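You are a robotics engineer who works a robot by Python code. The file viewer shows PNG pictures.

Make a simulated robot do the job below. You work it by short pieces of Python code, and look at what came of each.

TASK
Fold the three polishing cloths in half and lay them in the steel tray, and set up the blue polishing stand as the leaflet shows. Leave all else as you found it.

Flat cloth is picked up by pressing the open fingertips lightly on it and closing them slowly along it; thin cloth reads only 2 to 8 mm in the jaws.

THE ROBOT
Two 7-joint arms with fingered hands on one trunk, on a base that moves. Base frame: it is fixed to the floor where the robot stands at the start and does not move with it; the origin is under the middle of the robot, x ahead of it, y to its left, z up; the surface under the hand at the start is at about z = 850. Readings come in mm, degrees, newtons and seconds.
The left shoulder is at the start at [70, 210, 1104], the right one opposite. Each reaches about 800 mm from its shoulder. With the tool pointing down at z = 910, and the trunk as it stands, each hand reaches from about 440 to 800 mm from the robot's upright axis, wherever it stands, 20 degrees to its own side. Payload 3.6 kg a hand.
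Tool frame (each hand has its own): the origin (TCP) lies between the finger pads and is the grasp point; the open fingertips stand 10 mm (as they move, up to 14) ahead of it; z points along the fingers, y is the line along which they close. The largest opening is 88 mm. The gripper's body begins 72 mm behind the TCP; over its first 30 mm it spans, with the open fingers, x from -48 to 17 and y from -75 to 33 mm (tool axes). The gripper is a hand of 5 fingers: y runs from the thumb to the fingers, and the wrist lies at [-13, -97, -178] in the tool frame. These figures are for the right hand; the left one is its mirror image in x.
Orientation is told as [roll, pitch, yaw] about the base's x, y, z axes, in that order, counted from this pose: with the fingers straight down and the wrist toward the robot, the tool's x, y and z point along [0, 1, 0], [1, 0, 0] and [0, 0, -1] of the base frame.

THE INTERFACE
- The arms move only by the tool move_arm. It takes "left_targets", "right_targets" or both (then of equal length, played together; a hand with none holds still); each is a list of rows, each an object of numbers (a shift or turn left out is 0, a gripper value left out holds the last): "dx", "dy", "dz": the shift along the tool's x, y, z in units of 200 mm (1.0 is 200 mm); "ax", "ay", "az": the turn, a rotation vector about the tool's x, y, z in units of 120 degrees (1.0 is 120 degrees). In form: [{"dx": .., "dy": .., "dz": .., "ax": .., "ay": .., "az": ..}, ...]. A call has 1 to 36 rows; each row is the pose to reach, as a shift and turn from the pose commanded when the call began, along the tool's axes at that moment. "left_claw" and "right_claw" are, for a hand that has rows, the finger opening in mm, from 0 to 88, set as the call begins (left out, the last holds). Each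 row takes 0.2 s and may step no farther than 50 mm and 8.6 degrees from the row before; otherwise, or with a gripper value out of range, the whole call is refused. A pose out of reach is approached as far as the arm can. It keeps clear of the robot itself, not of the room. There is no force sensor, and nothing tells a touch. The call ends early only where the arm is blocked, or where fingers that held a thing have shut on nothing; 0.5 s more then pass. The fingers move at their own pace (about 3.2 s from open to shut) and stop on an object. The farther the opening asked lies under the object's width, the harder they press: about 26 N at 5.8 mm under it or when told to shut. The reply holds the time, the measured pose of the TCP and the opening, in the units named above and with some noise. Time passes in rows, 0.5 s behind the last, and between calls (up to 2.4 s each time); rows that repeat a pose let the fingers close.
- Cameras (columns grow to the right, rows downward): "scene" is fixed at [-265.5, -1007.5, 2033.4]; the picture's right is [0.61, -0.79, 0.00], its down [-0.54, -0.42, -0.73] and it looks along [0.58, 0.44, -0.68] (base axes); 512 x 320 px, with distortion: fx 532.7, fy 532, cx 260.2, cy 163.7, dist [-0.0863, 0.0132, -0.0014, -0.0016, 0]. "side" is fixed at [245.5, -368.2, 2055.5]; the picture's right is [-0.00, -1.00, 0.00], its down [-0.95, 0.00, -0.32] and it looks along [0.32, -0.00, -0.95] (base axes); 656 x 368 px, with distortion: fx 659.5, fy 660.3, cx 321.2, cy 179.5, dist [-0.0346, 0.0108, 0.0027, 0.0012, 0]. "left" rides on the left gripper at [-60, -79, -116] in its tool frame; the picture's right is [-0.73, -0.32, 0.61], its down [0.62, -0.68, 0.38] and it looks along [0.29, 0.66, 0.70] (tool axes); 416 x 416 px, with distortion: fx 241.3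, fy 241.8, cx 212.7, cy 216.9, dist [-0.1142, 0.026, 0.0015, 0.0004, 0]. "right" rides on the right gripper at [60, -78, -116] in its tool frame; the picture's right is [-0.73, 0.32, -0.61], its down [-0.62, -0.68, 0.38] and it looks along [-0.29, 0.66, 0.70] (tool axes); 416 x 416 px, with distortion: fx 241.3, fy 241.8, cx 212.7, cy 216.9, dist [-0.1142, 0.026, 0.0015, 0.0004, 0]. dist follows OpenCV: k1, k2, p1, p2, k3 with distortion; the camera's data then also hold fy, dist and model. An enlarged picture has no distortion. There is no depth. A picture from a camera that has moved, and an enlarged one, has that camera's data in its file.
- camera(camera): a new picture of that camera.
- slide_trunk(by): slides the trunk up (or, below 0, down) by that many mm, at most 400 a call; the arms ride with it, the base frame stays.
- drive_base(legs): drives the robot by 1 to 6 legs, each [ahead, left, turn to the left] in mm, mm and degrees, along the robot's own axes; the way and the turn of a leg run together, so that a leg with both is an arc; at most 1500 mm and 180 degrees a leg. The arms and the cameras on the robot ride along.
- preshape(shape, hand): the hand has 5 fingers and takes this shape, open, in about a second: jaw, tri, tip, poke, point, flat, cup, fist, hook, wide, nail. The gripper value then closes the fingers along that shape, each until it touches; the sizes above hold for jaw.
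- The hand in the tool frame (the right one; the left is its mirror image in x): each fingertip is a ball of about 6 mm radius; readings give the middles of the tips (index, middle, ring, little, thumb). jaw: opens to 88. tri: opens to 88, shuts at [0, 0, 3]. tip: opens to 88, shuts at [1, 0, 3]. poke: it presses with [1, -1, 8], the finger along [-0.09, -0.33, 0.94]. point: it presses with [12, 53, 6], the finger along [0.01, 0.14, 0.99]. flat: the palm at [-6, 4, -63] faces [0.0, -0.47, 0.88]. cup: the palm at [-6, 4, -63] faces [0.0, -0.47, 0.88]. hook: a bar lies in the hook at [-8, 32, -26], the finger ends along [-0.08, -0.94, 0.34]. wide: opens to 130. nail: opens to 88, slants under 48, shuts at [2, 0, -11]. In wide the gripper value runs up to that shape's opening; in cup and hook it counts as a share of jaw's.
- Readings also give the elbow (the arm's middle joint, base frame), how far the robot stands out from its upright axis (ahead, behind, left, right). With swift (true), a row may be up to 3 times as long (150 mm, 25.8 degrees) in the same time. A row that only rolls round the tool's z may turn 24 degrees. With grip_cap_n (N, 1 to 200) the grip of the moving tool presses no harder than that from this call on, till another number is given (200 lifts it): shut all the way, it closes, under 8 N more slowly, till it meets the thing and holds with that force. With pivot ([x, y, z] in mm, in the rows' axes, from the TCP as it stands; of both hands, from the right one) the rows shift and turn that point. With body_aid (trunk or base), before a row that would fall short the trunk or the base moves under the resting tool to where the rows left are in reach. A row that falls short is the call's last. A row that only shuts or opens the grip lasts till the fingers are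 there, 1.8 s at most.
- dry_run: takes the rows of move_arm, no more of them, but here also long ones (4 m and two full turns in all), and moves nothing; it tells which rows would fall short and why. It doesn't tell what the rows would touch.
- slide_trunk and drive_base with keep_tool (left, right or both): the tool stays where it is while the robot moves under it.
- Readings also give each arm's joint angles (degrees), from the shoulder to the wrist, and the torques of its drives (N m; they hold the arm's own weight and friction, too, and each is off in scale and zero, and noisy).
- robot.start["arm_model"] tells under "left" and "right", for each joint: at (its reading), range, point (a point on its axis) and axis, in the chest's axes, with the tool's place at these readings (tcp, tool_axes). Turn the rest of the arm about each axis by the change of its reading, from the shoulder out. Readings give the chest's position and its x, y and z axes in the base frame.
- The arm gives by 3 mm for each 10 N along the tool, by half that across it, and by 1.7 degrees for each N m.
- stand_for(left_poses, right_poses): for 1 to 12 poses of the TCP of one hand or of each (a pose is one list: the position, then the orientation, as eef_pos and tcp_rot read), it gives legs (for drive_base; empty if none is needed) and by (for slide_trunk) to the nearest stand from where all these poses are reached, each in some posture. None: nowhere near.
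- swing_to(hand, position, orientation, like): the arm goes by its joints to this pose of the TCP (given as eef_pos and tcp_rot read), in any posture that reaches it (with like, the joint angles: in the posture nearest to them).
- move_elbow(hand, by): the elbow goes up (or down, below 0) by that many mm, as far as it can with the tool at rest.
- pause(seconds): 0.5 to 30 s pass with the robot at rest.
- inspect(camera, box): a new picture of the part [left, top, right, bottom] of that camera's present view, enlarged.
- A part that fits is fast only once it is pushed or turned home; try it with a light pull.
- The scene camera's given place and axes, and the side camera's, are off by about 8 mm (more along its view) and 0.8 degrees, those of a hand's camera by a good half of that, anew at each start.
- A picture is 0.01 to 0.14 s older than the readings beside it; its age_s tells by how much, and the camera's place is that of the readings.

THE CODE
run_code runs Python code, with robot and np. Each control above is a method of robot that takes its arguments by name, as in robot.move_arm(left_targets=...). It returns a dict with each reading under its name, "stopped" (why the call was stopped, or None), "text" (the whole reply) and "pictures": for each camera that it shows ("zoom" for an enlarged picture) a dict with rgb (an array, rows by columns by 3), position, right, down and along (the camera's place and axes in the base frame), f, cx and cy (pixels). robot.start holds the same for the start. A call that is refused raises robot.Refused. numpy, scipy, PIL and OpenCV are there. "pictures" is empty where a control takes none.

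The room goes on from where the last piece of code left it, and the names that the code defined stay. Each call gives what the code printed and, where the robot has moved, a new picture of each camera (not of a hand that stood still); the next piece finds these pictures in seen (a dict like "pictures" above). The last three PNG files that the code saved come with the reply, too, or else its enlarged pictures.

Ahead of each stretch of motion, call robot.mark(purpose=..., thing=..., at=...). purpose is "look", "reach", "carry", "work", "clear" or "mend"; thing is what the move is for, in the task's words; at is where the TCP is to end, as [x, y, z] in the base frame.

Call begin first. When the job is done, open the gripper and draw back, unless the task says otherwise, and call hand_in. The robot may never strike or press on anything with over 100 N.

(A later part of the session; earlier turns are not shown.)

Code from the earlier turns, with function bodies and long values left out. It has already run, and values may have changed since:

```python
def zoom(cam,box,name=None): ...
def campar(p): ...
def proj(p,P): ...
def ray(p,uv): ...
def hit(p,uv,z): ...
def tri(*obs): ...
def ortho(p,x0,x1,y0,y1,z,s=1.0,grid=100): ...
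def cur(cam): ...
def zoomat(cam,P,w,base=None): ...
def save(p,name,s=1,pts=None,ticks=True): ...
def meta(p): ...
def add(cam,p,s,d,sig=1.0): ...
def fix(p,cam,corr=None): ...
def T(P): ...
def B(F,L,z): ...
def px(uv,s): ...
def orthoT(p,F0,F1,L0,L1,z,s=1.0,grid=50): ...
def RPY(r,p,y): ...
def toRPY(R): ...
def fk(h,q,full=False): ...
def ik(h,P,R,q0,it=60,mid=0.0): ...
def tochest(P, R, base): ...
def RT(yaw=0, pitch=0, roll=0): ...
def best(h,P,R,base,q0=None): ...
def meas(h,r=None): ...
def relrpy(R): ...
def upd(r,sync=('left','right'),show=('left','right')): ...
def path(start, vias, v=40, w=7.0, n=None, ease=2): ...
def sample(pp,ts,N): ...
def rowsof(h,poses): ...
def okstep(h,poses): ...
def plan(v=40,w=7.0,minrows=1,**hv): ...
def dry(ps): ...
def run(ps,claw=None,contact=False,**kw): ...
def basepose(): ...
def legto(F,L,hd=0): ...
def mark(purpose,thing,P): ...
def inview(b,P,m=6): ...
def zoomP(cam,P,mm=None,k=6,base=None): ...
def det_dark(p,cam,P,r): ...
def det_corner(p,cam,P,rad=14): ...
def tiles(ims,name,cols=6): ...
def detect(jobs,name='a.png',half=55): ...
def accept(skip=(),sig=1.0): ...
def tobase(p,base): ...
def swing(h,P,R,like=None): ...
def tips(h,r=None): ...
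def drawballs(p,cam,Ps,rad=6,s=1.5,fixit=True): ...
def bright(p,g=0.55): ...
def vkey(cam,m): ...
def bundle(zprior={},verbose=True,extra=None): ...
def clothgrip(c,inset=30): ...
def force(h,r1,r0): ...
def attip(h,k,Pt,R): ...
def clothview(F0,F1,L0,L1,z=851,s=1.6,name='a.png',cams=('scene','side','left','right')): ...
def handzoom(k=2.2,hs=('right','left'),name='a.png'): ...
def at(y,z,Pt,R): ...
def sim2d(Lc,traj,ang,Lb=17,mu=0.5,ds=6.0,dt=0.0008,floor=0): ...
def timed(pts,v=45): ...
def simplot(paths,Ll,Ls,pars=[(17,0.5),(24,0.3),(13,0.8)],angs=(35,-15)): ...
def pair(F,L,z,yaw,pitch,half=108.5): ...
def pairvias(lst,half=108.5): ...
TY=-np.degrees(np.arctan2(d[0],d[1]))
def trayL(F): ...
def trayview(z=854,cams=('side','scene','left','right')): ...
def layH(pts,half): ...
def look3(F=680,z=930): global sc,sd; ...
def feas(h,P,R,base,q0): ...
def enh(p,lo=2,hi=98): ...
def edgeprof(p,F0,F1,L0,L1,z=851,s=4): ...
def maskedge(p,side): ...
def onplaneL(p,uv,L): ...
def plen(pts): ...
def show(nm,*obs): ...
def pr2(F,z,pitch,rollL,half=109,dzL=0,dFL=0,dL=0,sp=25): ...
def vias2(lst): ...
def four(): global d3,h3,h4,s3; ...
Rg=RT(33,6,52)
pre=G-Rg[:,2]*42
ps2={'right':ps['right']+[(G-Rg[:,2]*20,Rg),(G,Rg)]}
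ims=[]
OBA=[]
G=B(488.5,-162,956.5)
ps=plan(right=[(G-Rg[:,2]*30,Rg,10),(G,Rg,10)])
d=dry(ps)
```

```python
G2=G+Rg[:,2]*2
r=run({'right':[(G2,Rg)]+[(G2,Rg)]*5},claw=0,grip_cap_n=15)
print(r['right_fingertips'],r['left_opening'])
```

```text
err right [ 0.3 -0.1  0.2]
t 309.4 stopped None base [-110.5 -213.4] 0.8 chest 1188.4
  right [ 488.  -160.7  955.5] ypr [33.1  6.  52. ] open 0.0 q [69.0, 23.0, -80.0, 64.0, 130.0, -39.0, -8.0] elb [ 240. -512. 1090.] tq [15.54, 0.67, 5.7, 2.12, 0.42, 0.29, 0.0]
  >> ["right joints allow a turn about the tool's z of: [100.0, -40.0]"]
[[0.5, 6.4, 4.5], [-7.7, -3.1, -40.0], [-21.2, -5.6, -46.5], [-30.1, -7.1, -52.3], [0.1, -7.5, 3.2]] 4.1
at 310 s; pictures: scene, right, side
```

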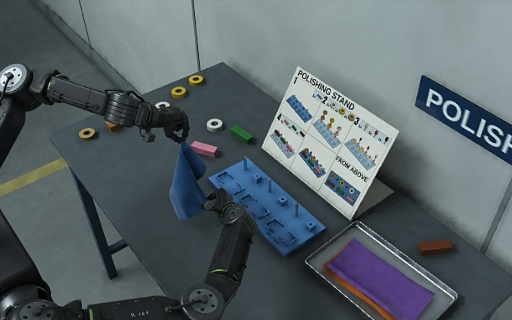

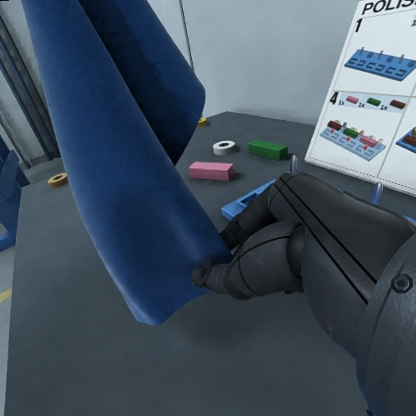

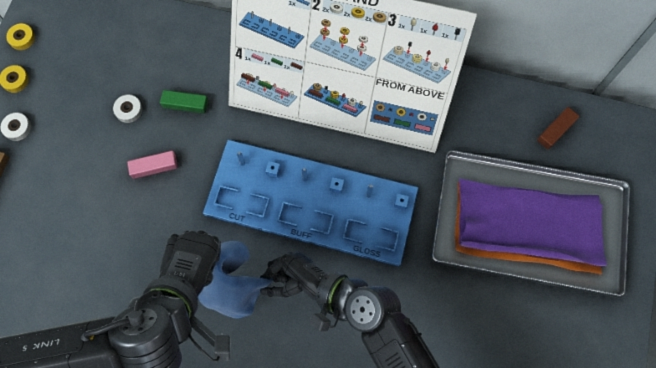

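```python
hh=fix(zoomP('right',G,k=1.7),'right'); save(bright(hh,0.6),'a.png',2)
sdz=fix(zoomP('side',G,k=6),'side'); save(bright(sdz,0.6),'b.png',1.6)
scz=fix(zoomP('scene',G,k=6),'scene'); save(bright(scz,0.6),'c.png',2)
```

```text
at 311 s; pictures: a.png, b.png, c.png
```

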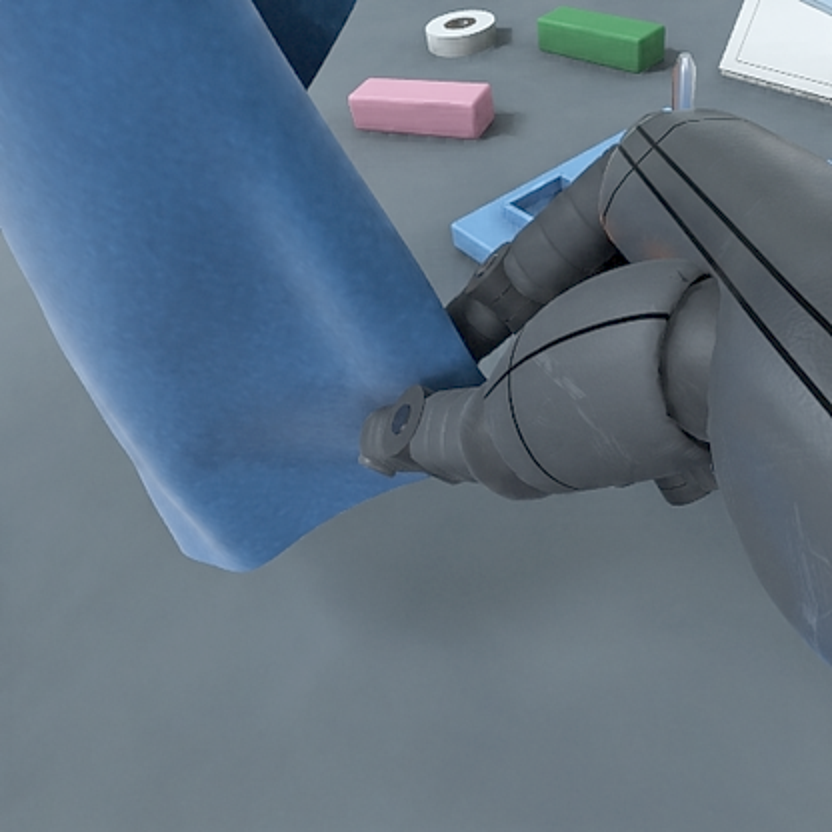

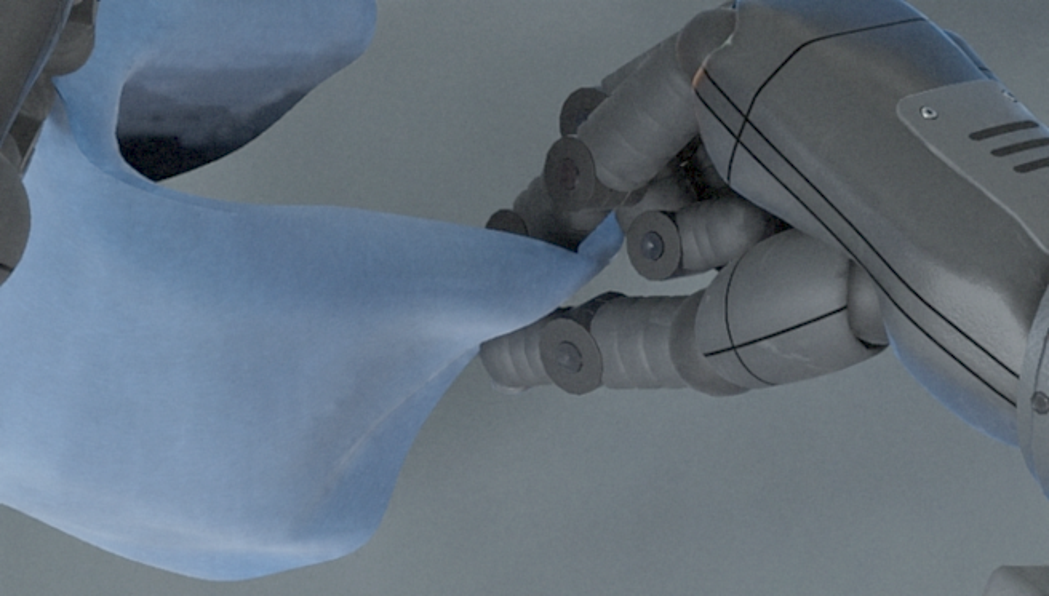

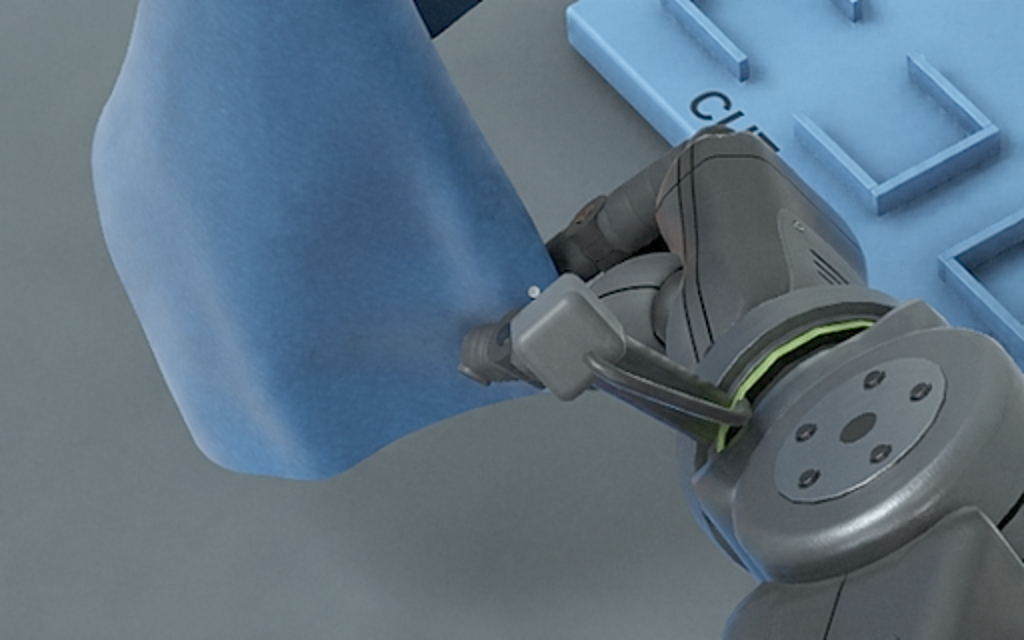

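```python
PLt=T(meas('left')[0]); PRt=T(meas('right')[0])
M0=(PLt+PRt)/2; M1=np.array([500,-175,1040.])
d0=PLt-PRt; el0=np.degrees(np.arctan2(d0[2],d0[1])); dF0=d0[0]; el1=4.5
vl=[];vr=[]
for s in(0.25,0.5,0.75,1.0):
    el=np.radians(el0+(el1-el0)*s); dF=dF0*(1-s); D=211; q=np.sqrt(D*D-dF*dF)
    dv=np.array([dF,q*np.cos(el),q*np.sin(el)]); M=M0+(M1-M0)*s
    vl.append((B(*(M+dv/2)),RT(0,14),16)); vr.append((B(*(M-dv/2)),RT(33*(1-s),6+8*s,52-64*s),16))
mark('mend','blue polishing cloth',vr[-1][0])
ps=plan(left=vl,right=vr); d=dry(ps)
print([round(np.linalg.norm(a[0]-b[0])) for a,b in zip(ps['left'],ps['right'])])
if 'every row' in d['text']:
    r=run(ps)
    print(r['left_fingertips'],r['right_fingertips'])
    sc=fix(zoomP('scene',B(500,-175,960),k=3.2),'scene'); save(bright(sc,0.6),'b.png',2.2)
    sd=fix(zoomP('side',B(510,-175,960),k=2.8),'side'); save(bright(sd,0.6),'c.png',1.8)
    hl=fix(cur('left'),'left'); hr=fix(cur('right'),'right')
    tiles([save(bright(h,0.7),None,1.5) for h in(hr,hl)],'a.png',2)
```

```text
rows 13 ['every row is in reach']
[213, 211, 211, 211, 211, 211, 211, 211, 211, 210, 209, 210, 211]
  err left [ 0.3 -0.   0.7]
  err right [-0.6  0.6  0.2]
t 314.6 stopped None base [-110.5 -213.4] 0.8 chest 1187.6
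  left [ 500.3  -69.8 1049. ] ypr [ 0.  14.2 -0.2] open 4.1 q [106.0, 41.0, -108.0, 106.0, 48.0, -62.0, 80.0] elb [ 198.  182. 1247.] tq [10.13, -2.6, 8.74, -0.93, -0.58, 0.27, 0.0]
  right [ 499.4 -279.6 1031.9] ypr [ -0.2  13.8 -12.1] open 0.0 q [114.0, 20.0, -122.0, 100.0, 54.0, -69.0, 92.0] elb [ 241. -497. 1297.] tq [14.21, 0.6, 5.28, -1.66, -0.57, -0.14, 0.06]
  >> ["left joints allow a turn about the tool's z of: [40.0, -90.0]", "right joints allow a turn about the tool's z of: [40.0, -130.0]"]
[[-2.0, -1.4, 1.4], [7.0, -2.7, -49.5], [20.3, -4.8, -55.9], [30.7, -4.8, -58.6], [1.5, -9.5, 2.0]] [[1.0, 5.1, 3.8], [-8.6, -1.8, -49.0], [-21.2, -3.7, -55.8], [-31.2, -4.9, -58.8], [-1.0, -8.3, 4.3]]
at 315 s; pictures: scene, right, left, side, b.png, c.png, a.png
```

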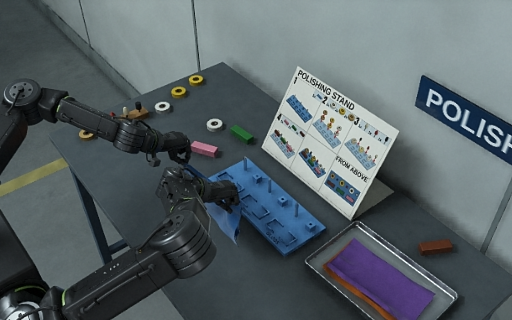

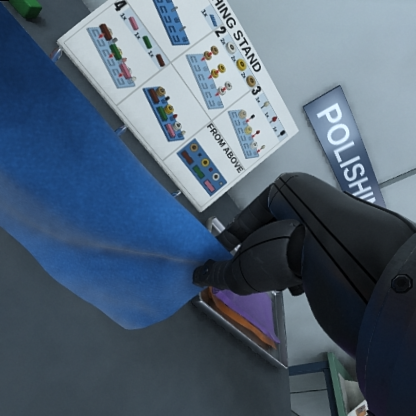

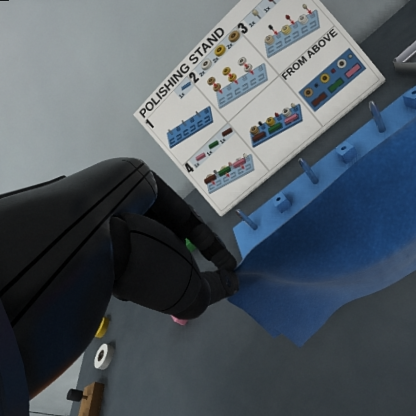

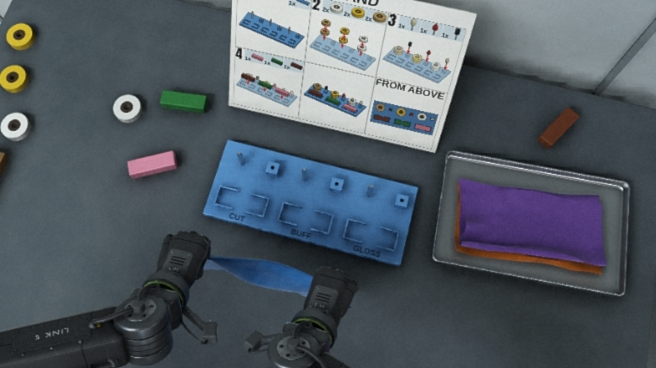

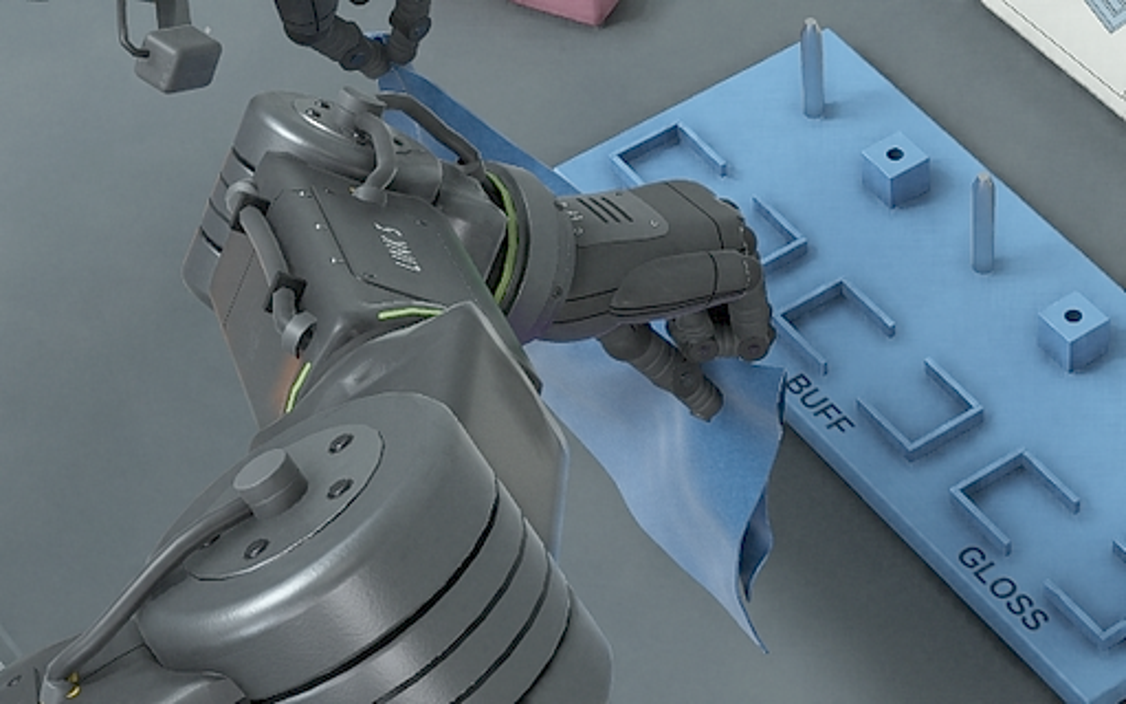

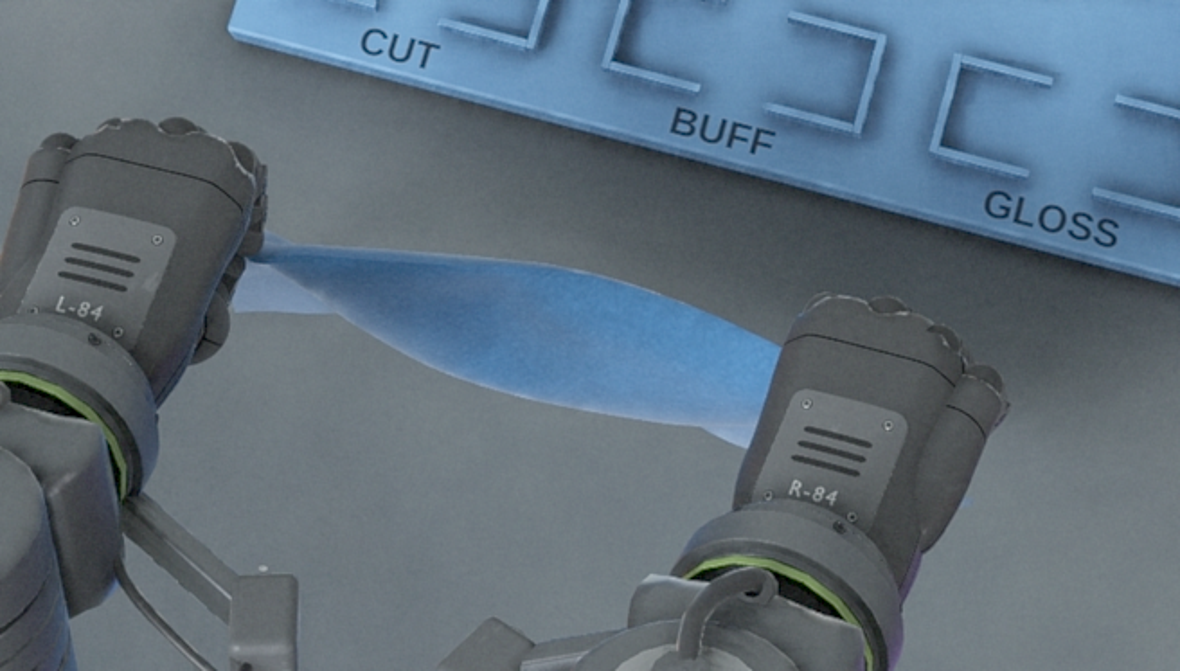

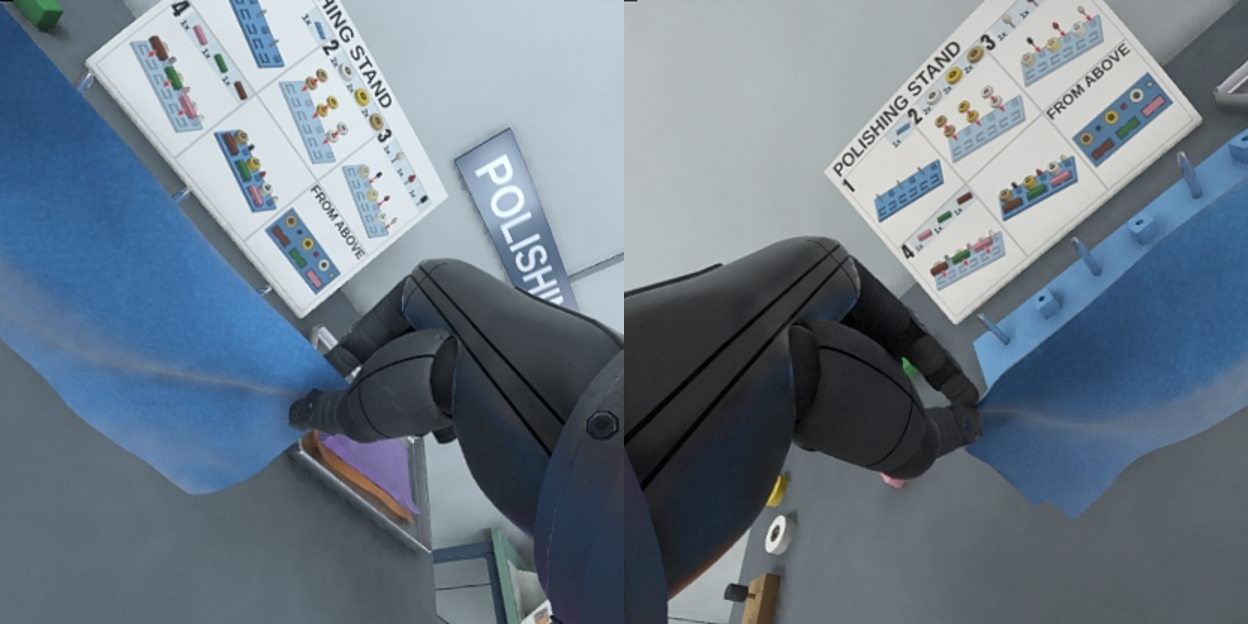

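```python
def pr3(F,z,pitch,rollR,half=107.5,dzR=0,dFR=0,dL=0,sp=25):
    p=pair(F,trayL(F)+dL,z,TY,pitch,half)
    return {'left':(p['left'][0],p['left'][1],sp),'right':(p['right'][0]+B(dFR,0,dzR),RT(TY,pitch,rollR),sp)}
mark('carry','blue polishing cloth',pr3(765,1045,26,-12,dzR=-18)['right'][0])
r=upd(robot.drive_base(legs=[legto(-1,-602,0.8)]))
if not r['stopped']:
    ps=plan(**vias2([pr3(690,1050,21,-12,dzR=-18,dL=14,half=106.5,sp=22),pr3(765,1045,26,-12,dzR=-18,sp=20)]))
    d=dry(ps)
    print([round(np.linalg.norm(a[0]-b[0])) for a,b in zip(ps['left'],ps['right'])])
    if 'every row' in d['text']:
        r=run(ps)
        print(r['left_fingertips'],r['right_fingertips'])
```

```text
t 317.2 stopped None base [  -0.9 -600.8] 1.5 chest 1187.6
  left [ 608.8 -452.9 1048.7] ypr [ 0.5 14.3 -0.3] open 4.1 q [106.0, 41.0, -108.0, 106.0, 48.0, -62.0, 80.0] elb [ 304. -205. 1246.] tq [9.47, -2.82, 8.64, -1.02, -0.73, 0.46, 0.01]
  right [ 609.9 -662.7 1032.3] ypr [  0.3  13.9 -12.1] open 0.0 q [114.0, 20.0, -122.0, 100.0, 54.0, -69.0, 92.0] elb [ 354. -884. 1297.] tq [13.72, 0.4, 4.99, -2.0, -0.54, -0.09, 0.01]
rows 10 ['every row is in reach']
[211, 212, 212, 213, 214, 214, 215, 215, 216, 216]
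  err left [ 0.3 -2.3 -0.1]
  err right [ 0.9 -2.  -0.1]
t 320.0 stopped None base [  -0.9 -600.8] 1.5 chest 1187.4
  left [ 760.4 -499.9 1044.9] ypr [ 2.5 26.   0.2] open 3.9 q [96.0, 18.0, -107.0, 65.0, 39.0, -46.0, 79.0] elb [ 364. -317. 1213.] tq [11.82, -1.52, 6.88, -0.86, -0.63, 0.53, 0.04]
  right [ 770.9 -714.4 1026.9] ypr [  2.7  25.8 -12.1] open 0.0 q [103.0, 15.0, -125.0, 63.0, 43.0, -45.0, 82.0] elb [ 375. -859. 1238.] tq [16.71, 0.74, 4.44, -2.21, -0.55, 0.02, 0.08]
  >> ["left joints allow a turn about the tool's z of: [30.0, -60.0]", "right joints allow a turn about the tool's z of: [40.0, -30.0]"]
[[-2.0, -1.4, 1.4], [7.0, -2.7, -49.5], [20.3, -4.8, -55.9], [30.7, -4.8, -58.6], [2.8, -9.4, 1.7]] [[1.0, 5.1, 3.8], [-8.6, -1.8, -49.0], [-21.2, -3.7, -55.8], [-30.8, -5.4, -59.9], [-1.0, -8.3, 4.3]]
at 320 s; pictures: scene, right, left, side
```

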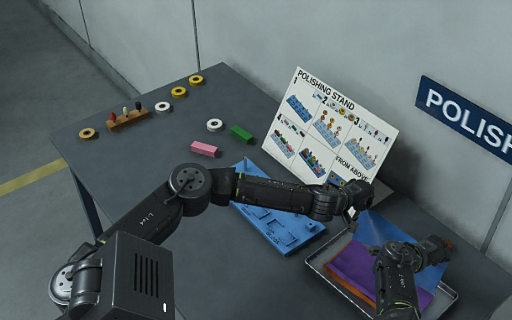

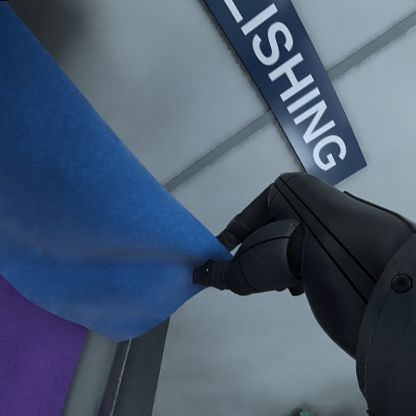

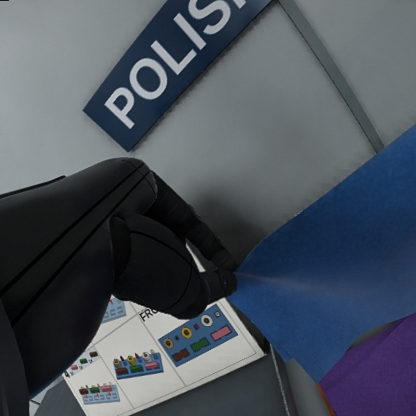

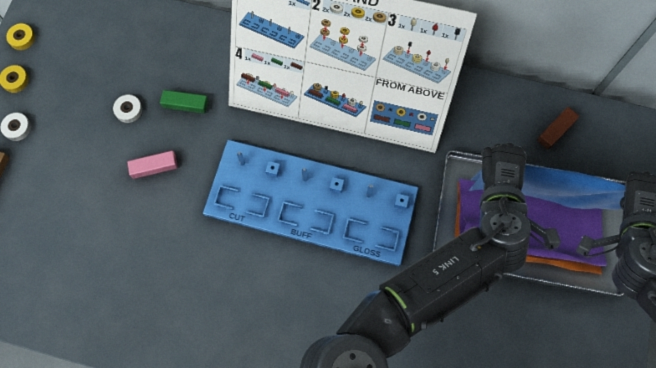

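```python
sc=fix(zoomP('scene',B(770,-600,950),k=3.2),'scene'); save(bright(sc,0.6),'b.png',2.2)
sd=fix(zoomP('side',B(770,-600,960),k=2.8),'side'); save(bright(sd,0.6),'c.png',1.8)
hl=fix(cur('left'),'left'); hr=fix(cur('right'),'right')
tiles([save(bright(h,0.7),None,1.5) for h in(hr,hl)],'a.png',2)
```

```text
at 322 s; pictures: b.png, c.png, a.png
```

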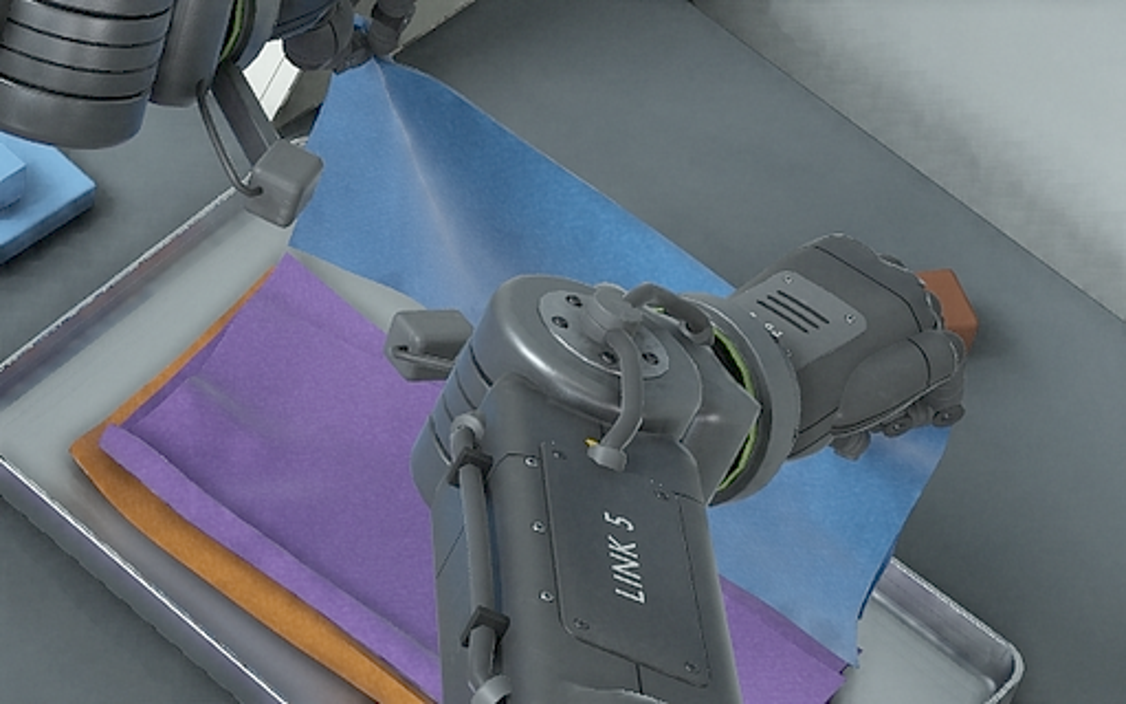

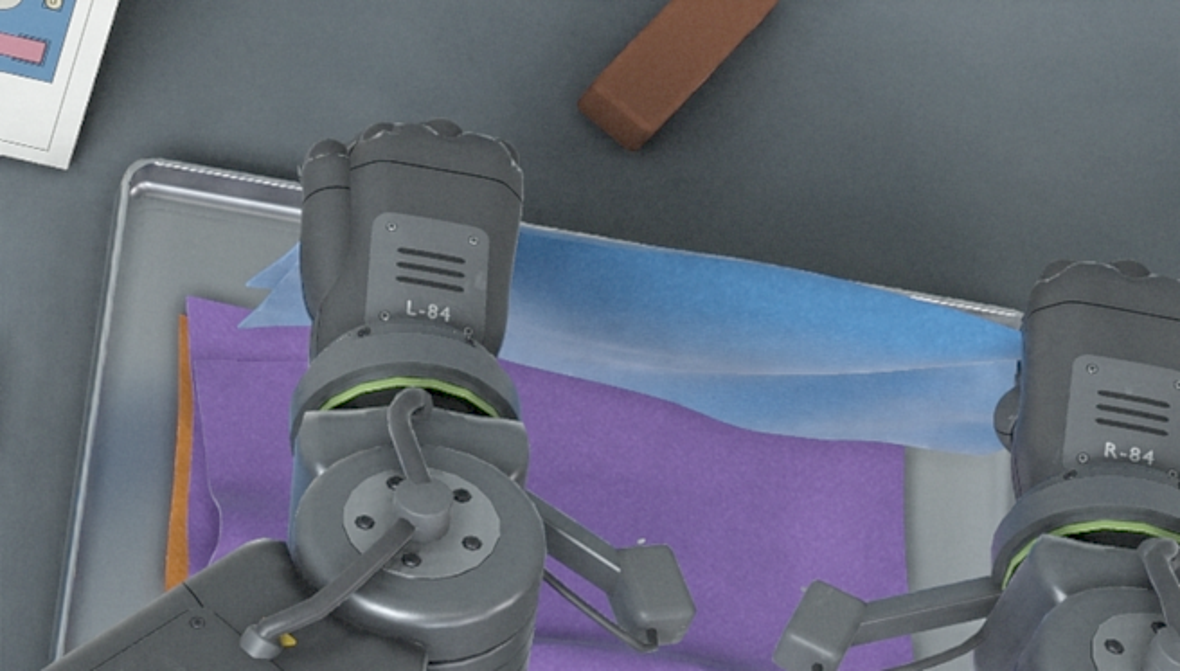

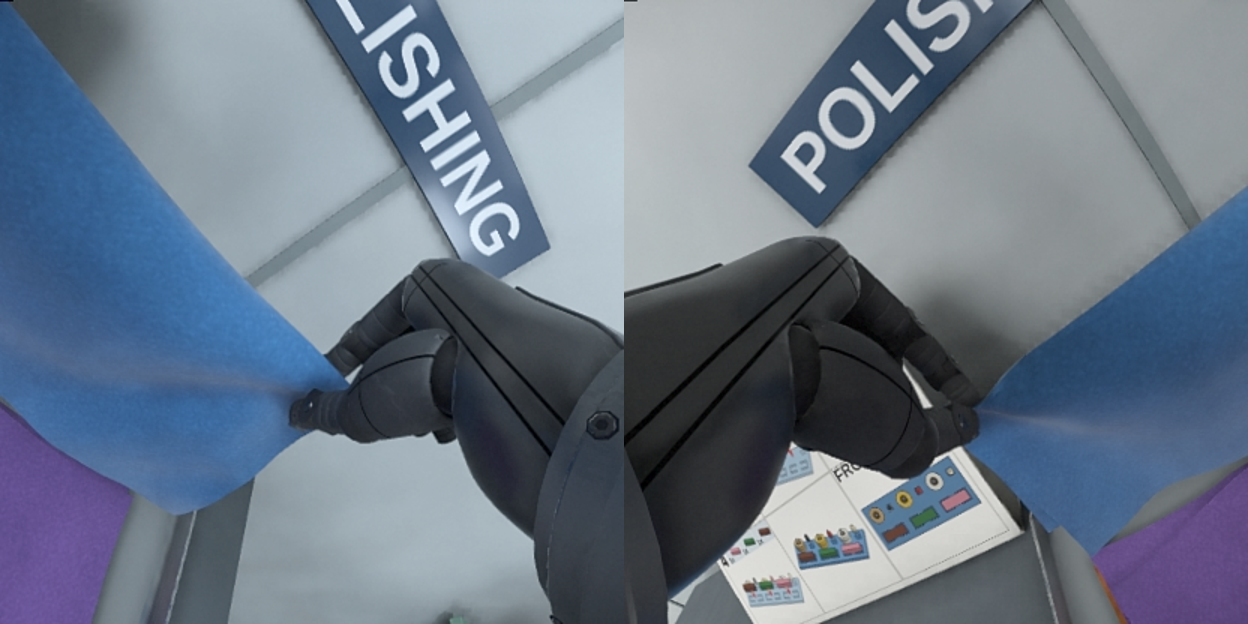

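```python
Pp=meas('left')[0]
show('NL',(sd,px((238,327),1.8)),(hl,px((1090-624,553),1.5)),(sc,px((289,245),2.2)))
show('FL',(sd,px((246,285),1.8)),(hl,px((1046-624,533),1.5)))
Pp=meas('right')[0]
show('NR',(hr,px((183,513),1.5)),(sc,px((857,666),2.2)))
show('NR3',(hr,px((183,513),1.5)),(sd,px((985,453),1.8)))
s5=fix(zoomP('scene',B(780,-740,940),k=6),'scene'); save(bright(s5,0.6),'a.png',2)
```

```text
NL [ 766. -476.  898.] [0.3, 2.0, 1.7] dist 149.0
FL [ 765. -469.  940.] [1.3, 1.3] dist 110.0
NR [ 775. -745.  907.] [1.3, 1.3] dist 124.0
NR3 [ 778. -747.  906.] [0.5, 0.5] dist 126.0
at 322 s; pictures: a.png
```

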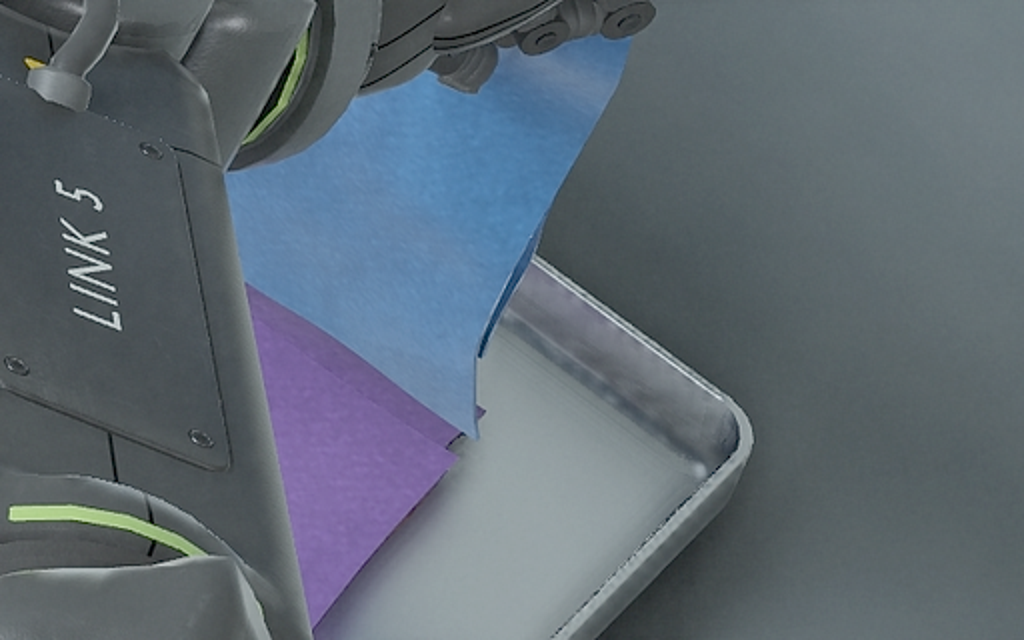

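```python
def pb(h,x,pitch,dzR,dFR,sp,roll=-12): return pr3(801-x,860+h,pitch,roll,dzR=dzR,dFR=dFR,dL=2,sp=sp)
lay=[pb(166,-4,30,-19,0,16),pb(149,-2,31,-20,0,12),pb(131,15,30,-20,0,10),pb(106,17,30,-20,0,9),
     pb(92,38,30,-18,1,11),pb(72,68,31,-15,4,13),pb(48,96,33,-9,7,13,-10),pb(30,114,36,-1,9,9,-8)]
mark('carry','blue polishing cloth',lay[-1]['right'][0])
ps=plan(**vias2(lay)); d=dry(ps)
print([round(np.linalg.norm(a[0]-b[0])) for a,b in zip(ps['left'],ps['right'])])
if 'every row' in d['text']:
    r=run(ps)
    trayview(z=861)
```

```text
rows 22 ['every row is in reach']
[216, 216, 216, 216, 216, 216, 216, 216, 216, 216, 216, 216, 216, 216, 216, 216, 216, 216, 216, 216, 216, 216]
  err left [0.5 0.1 0.3]
  err right [ 0.3  0.4 -0.7]
t 326.9 stopped None base [  -0.9 -600.8] 1.5 chest 1189.7
  left [ 682.6 -499.   890.3] ypr [ 3.1 35.9 -0.4] open 4.1 q [76.0, 24.0, -108.0, 82.0, -5.0, -59.0, 110.0] elb [ 343. -282. 1110.] tq [10.66, -0.52, 7.62, 0.52, -0.9, -0.26, 0.06]
  right [ 701.3 -713.6  888.3] ypr [ 2.4 36.  -8. ] open 0.0 q [82.0, 24.0, -118.0, 79.0, -2.0, -59.0, 112.0] elb [ 363. -904. 1134.] tq [14.84, 0.97, 5.11, 0.25, -0.65, -0.34, 0.09]
  >> ["left joints allow a turn about the tool's z of: [160.0, -40.0]", "right joints allow a turn about the tool's z of: [110.0, -140.0]"]
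at 327 s; pictures: scene, right, left, side, a.png, b.png
```

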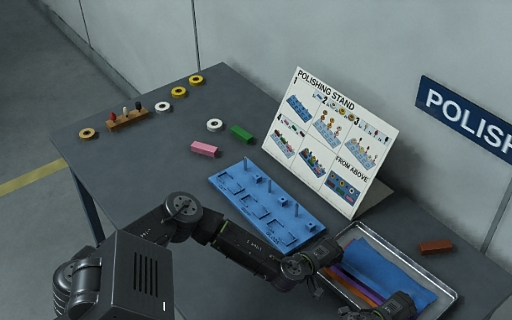

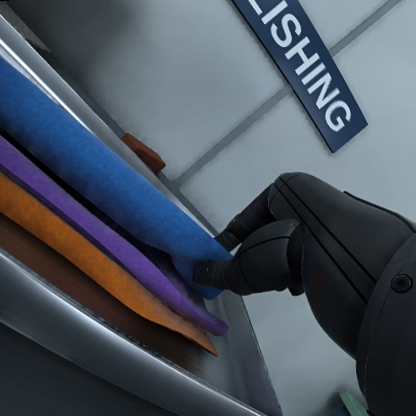

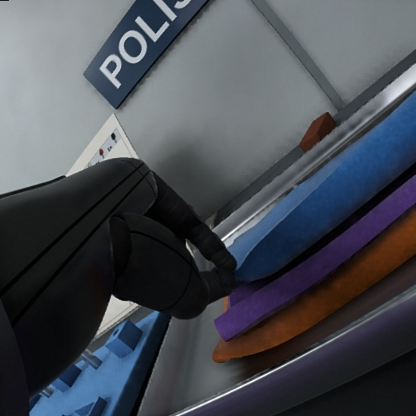

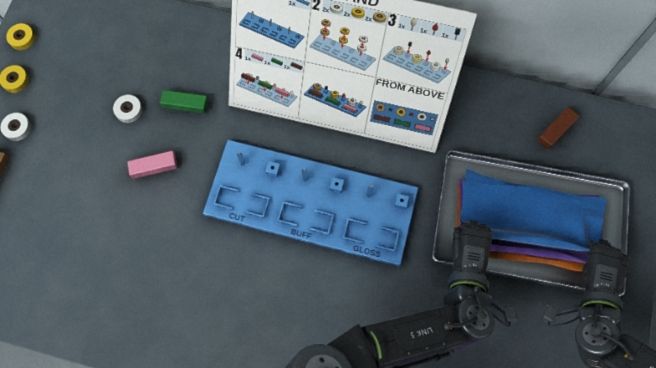

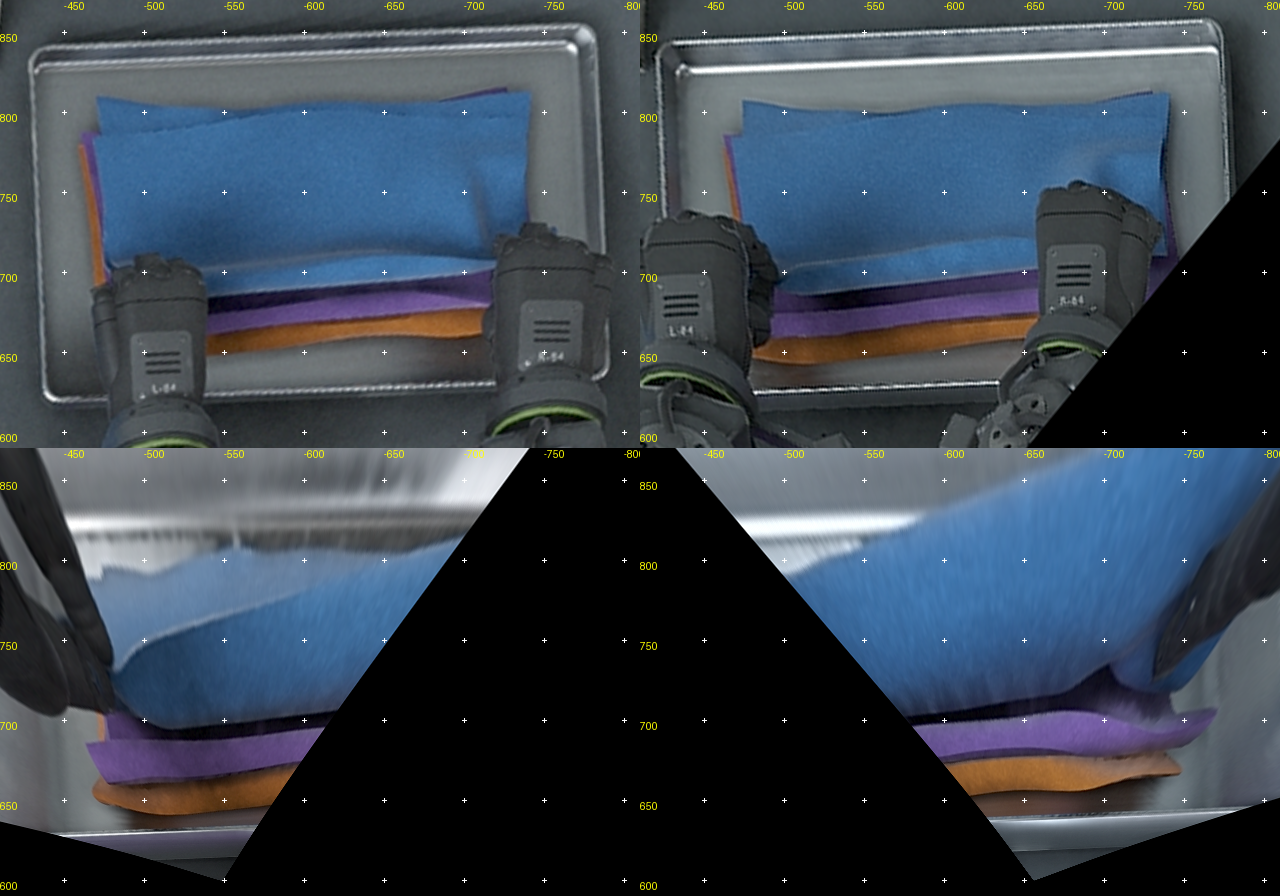

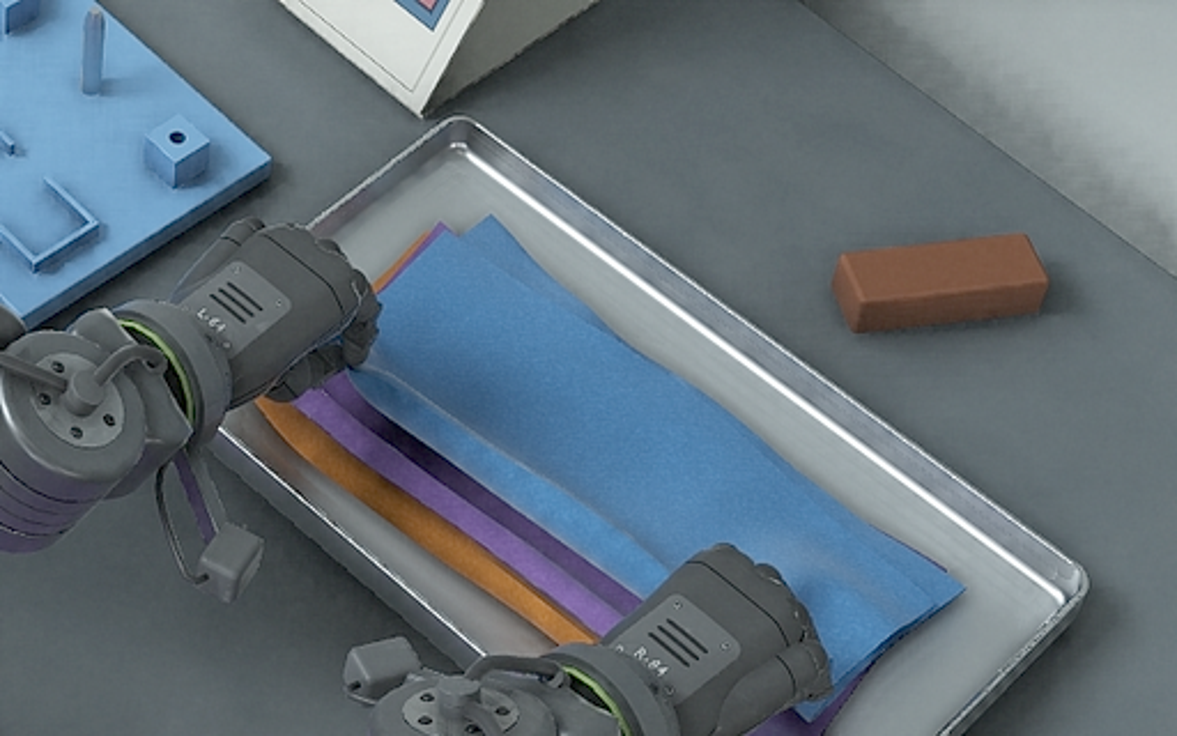

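```python
print(meas('left'),meas('right'))
```

```text
(array([ 547.2, -644.6,  890.3]), array([[ 0.2,  0.8,  0.6],
       [ 1. , -0.1, -0.1],
       [-0. ,  0.6, -0.8]])) (array([ 515.3, -857.6,  888.3]), array([[ 0.3,  0.8,  0.5],
       [ 1. , -0.2, -0.2],
       [-0.1,  0.6, -0.8]]))
at 327 s; pictures: none, as the robot has not moved
```

```python
trayview(z=861)
print(T(meas('left')[0]),T(meas('right')[0]))
print(trayL(690))
```

```text
[ 682.6 -499.   890.3] [ 701.3 -713.6  888.3]
-608.4446116286695
at 327 s; pictures: a.png, b.png
```

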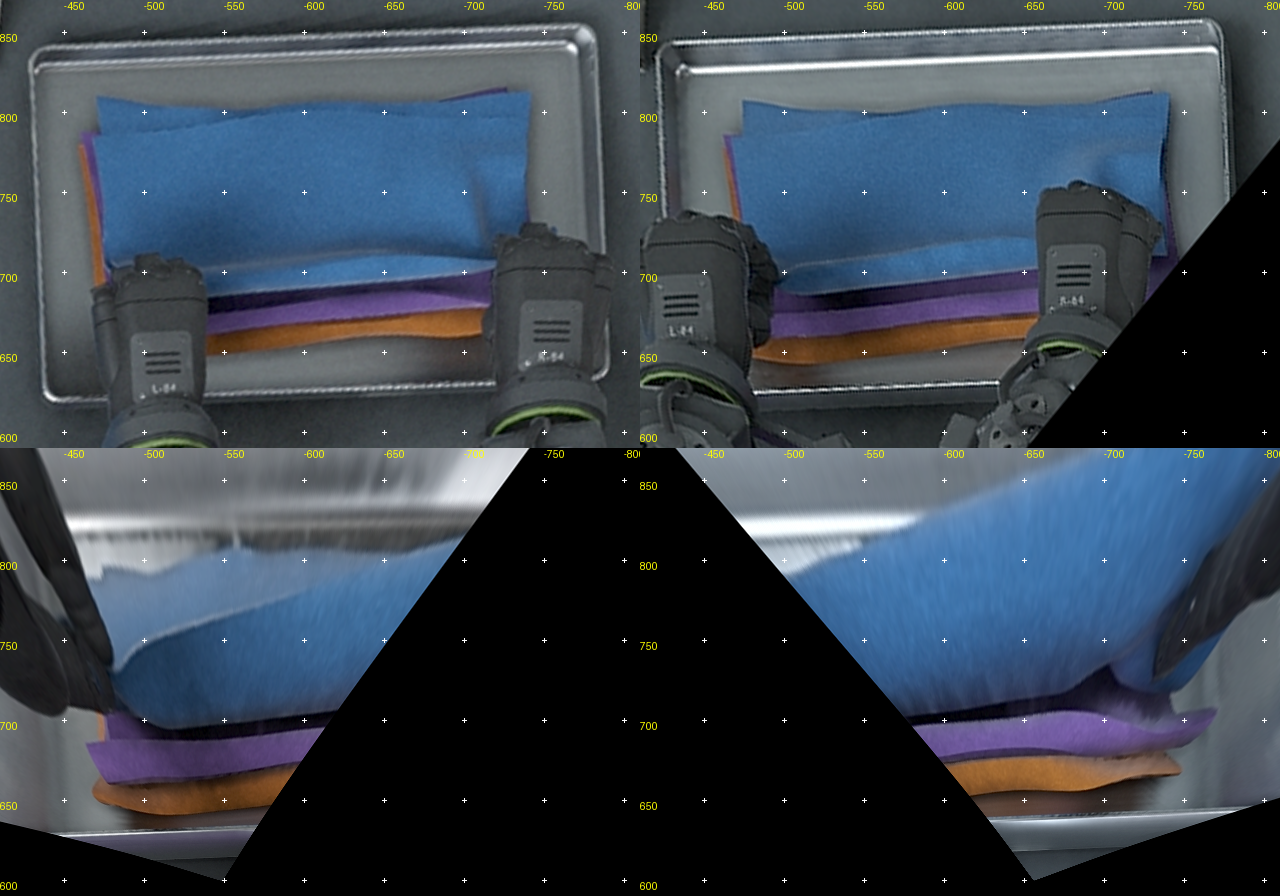

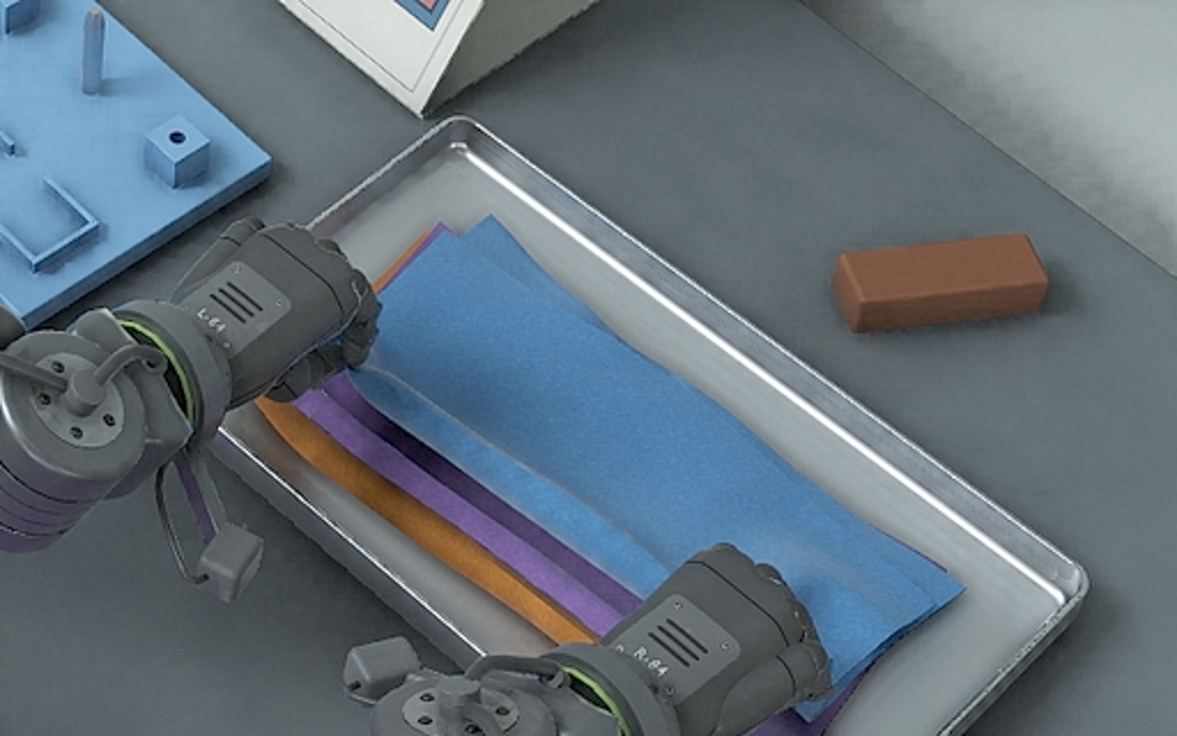

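```python
lst=[pr3(684,893,34,-7,dFR=9,dL=2,sp=1.6), pr3(664,902,28,-4,dFR=8,dL=2,sp=8), pr3(605,948,12,0,dL=0,sp=22)]
ps=plan(w=6,**vias2(lst))
d=dry(ps)
if 'every row' in d['text']:
    mark('clear','blue polishing cloth',ps['right'][-1][0])
    run(ps,claw=34,grip_cap_n=200)
    trayview(z=861)
```

```text
rows 12 ['every row is in reach']
  err left [-0.3 -0.6 -0.6]
  err right [-0.6  0.2 -0.1]
t 329.9 stopped None base [  -0.9 -600.8] 1.5 chest 1186.9
  left [ 599.8 -505.6  947.4] ypr [ 2.5 12.1  0.3] open 36.0 q [92.0, 31.0, -107.0, 102.0, 36.0, -66.0, 91.0] elb [ 339. -248. 1186.] tq [10.86, -1.83, 8.56, 0.0, -0.6, 0.11, -0.01]
  right [ 609.3 -719.5  947.9] ypr [ 2.8 12.3  0.3] open 34.4 q [101.0, 37.0, -120.0, 104.0, 37.0, -54.0, 93.0] elb [ 337. -969. 1222.] tq [14.28, 0.25, 5.91, -0.04, -0.42, -0.05, 0.01]
  >> ["left joints allow a turn about the tool's z of: [50.0, -90.0]", "right joints allow a turn about the tool's z of: [110.0, -40.0]"]
at 330 s; pictures: scene, right, left, side, a.png, b.png
```

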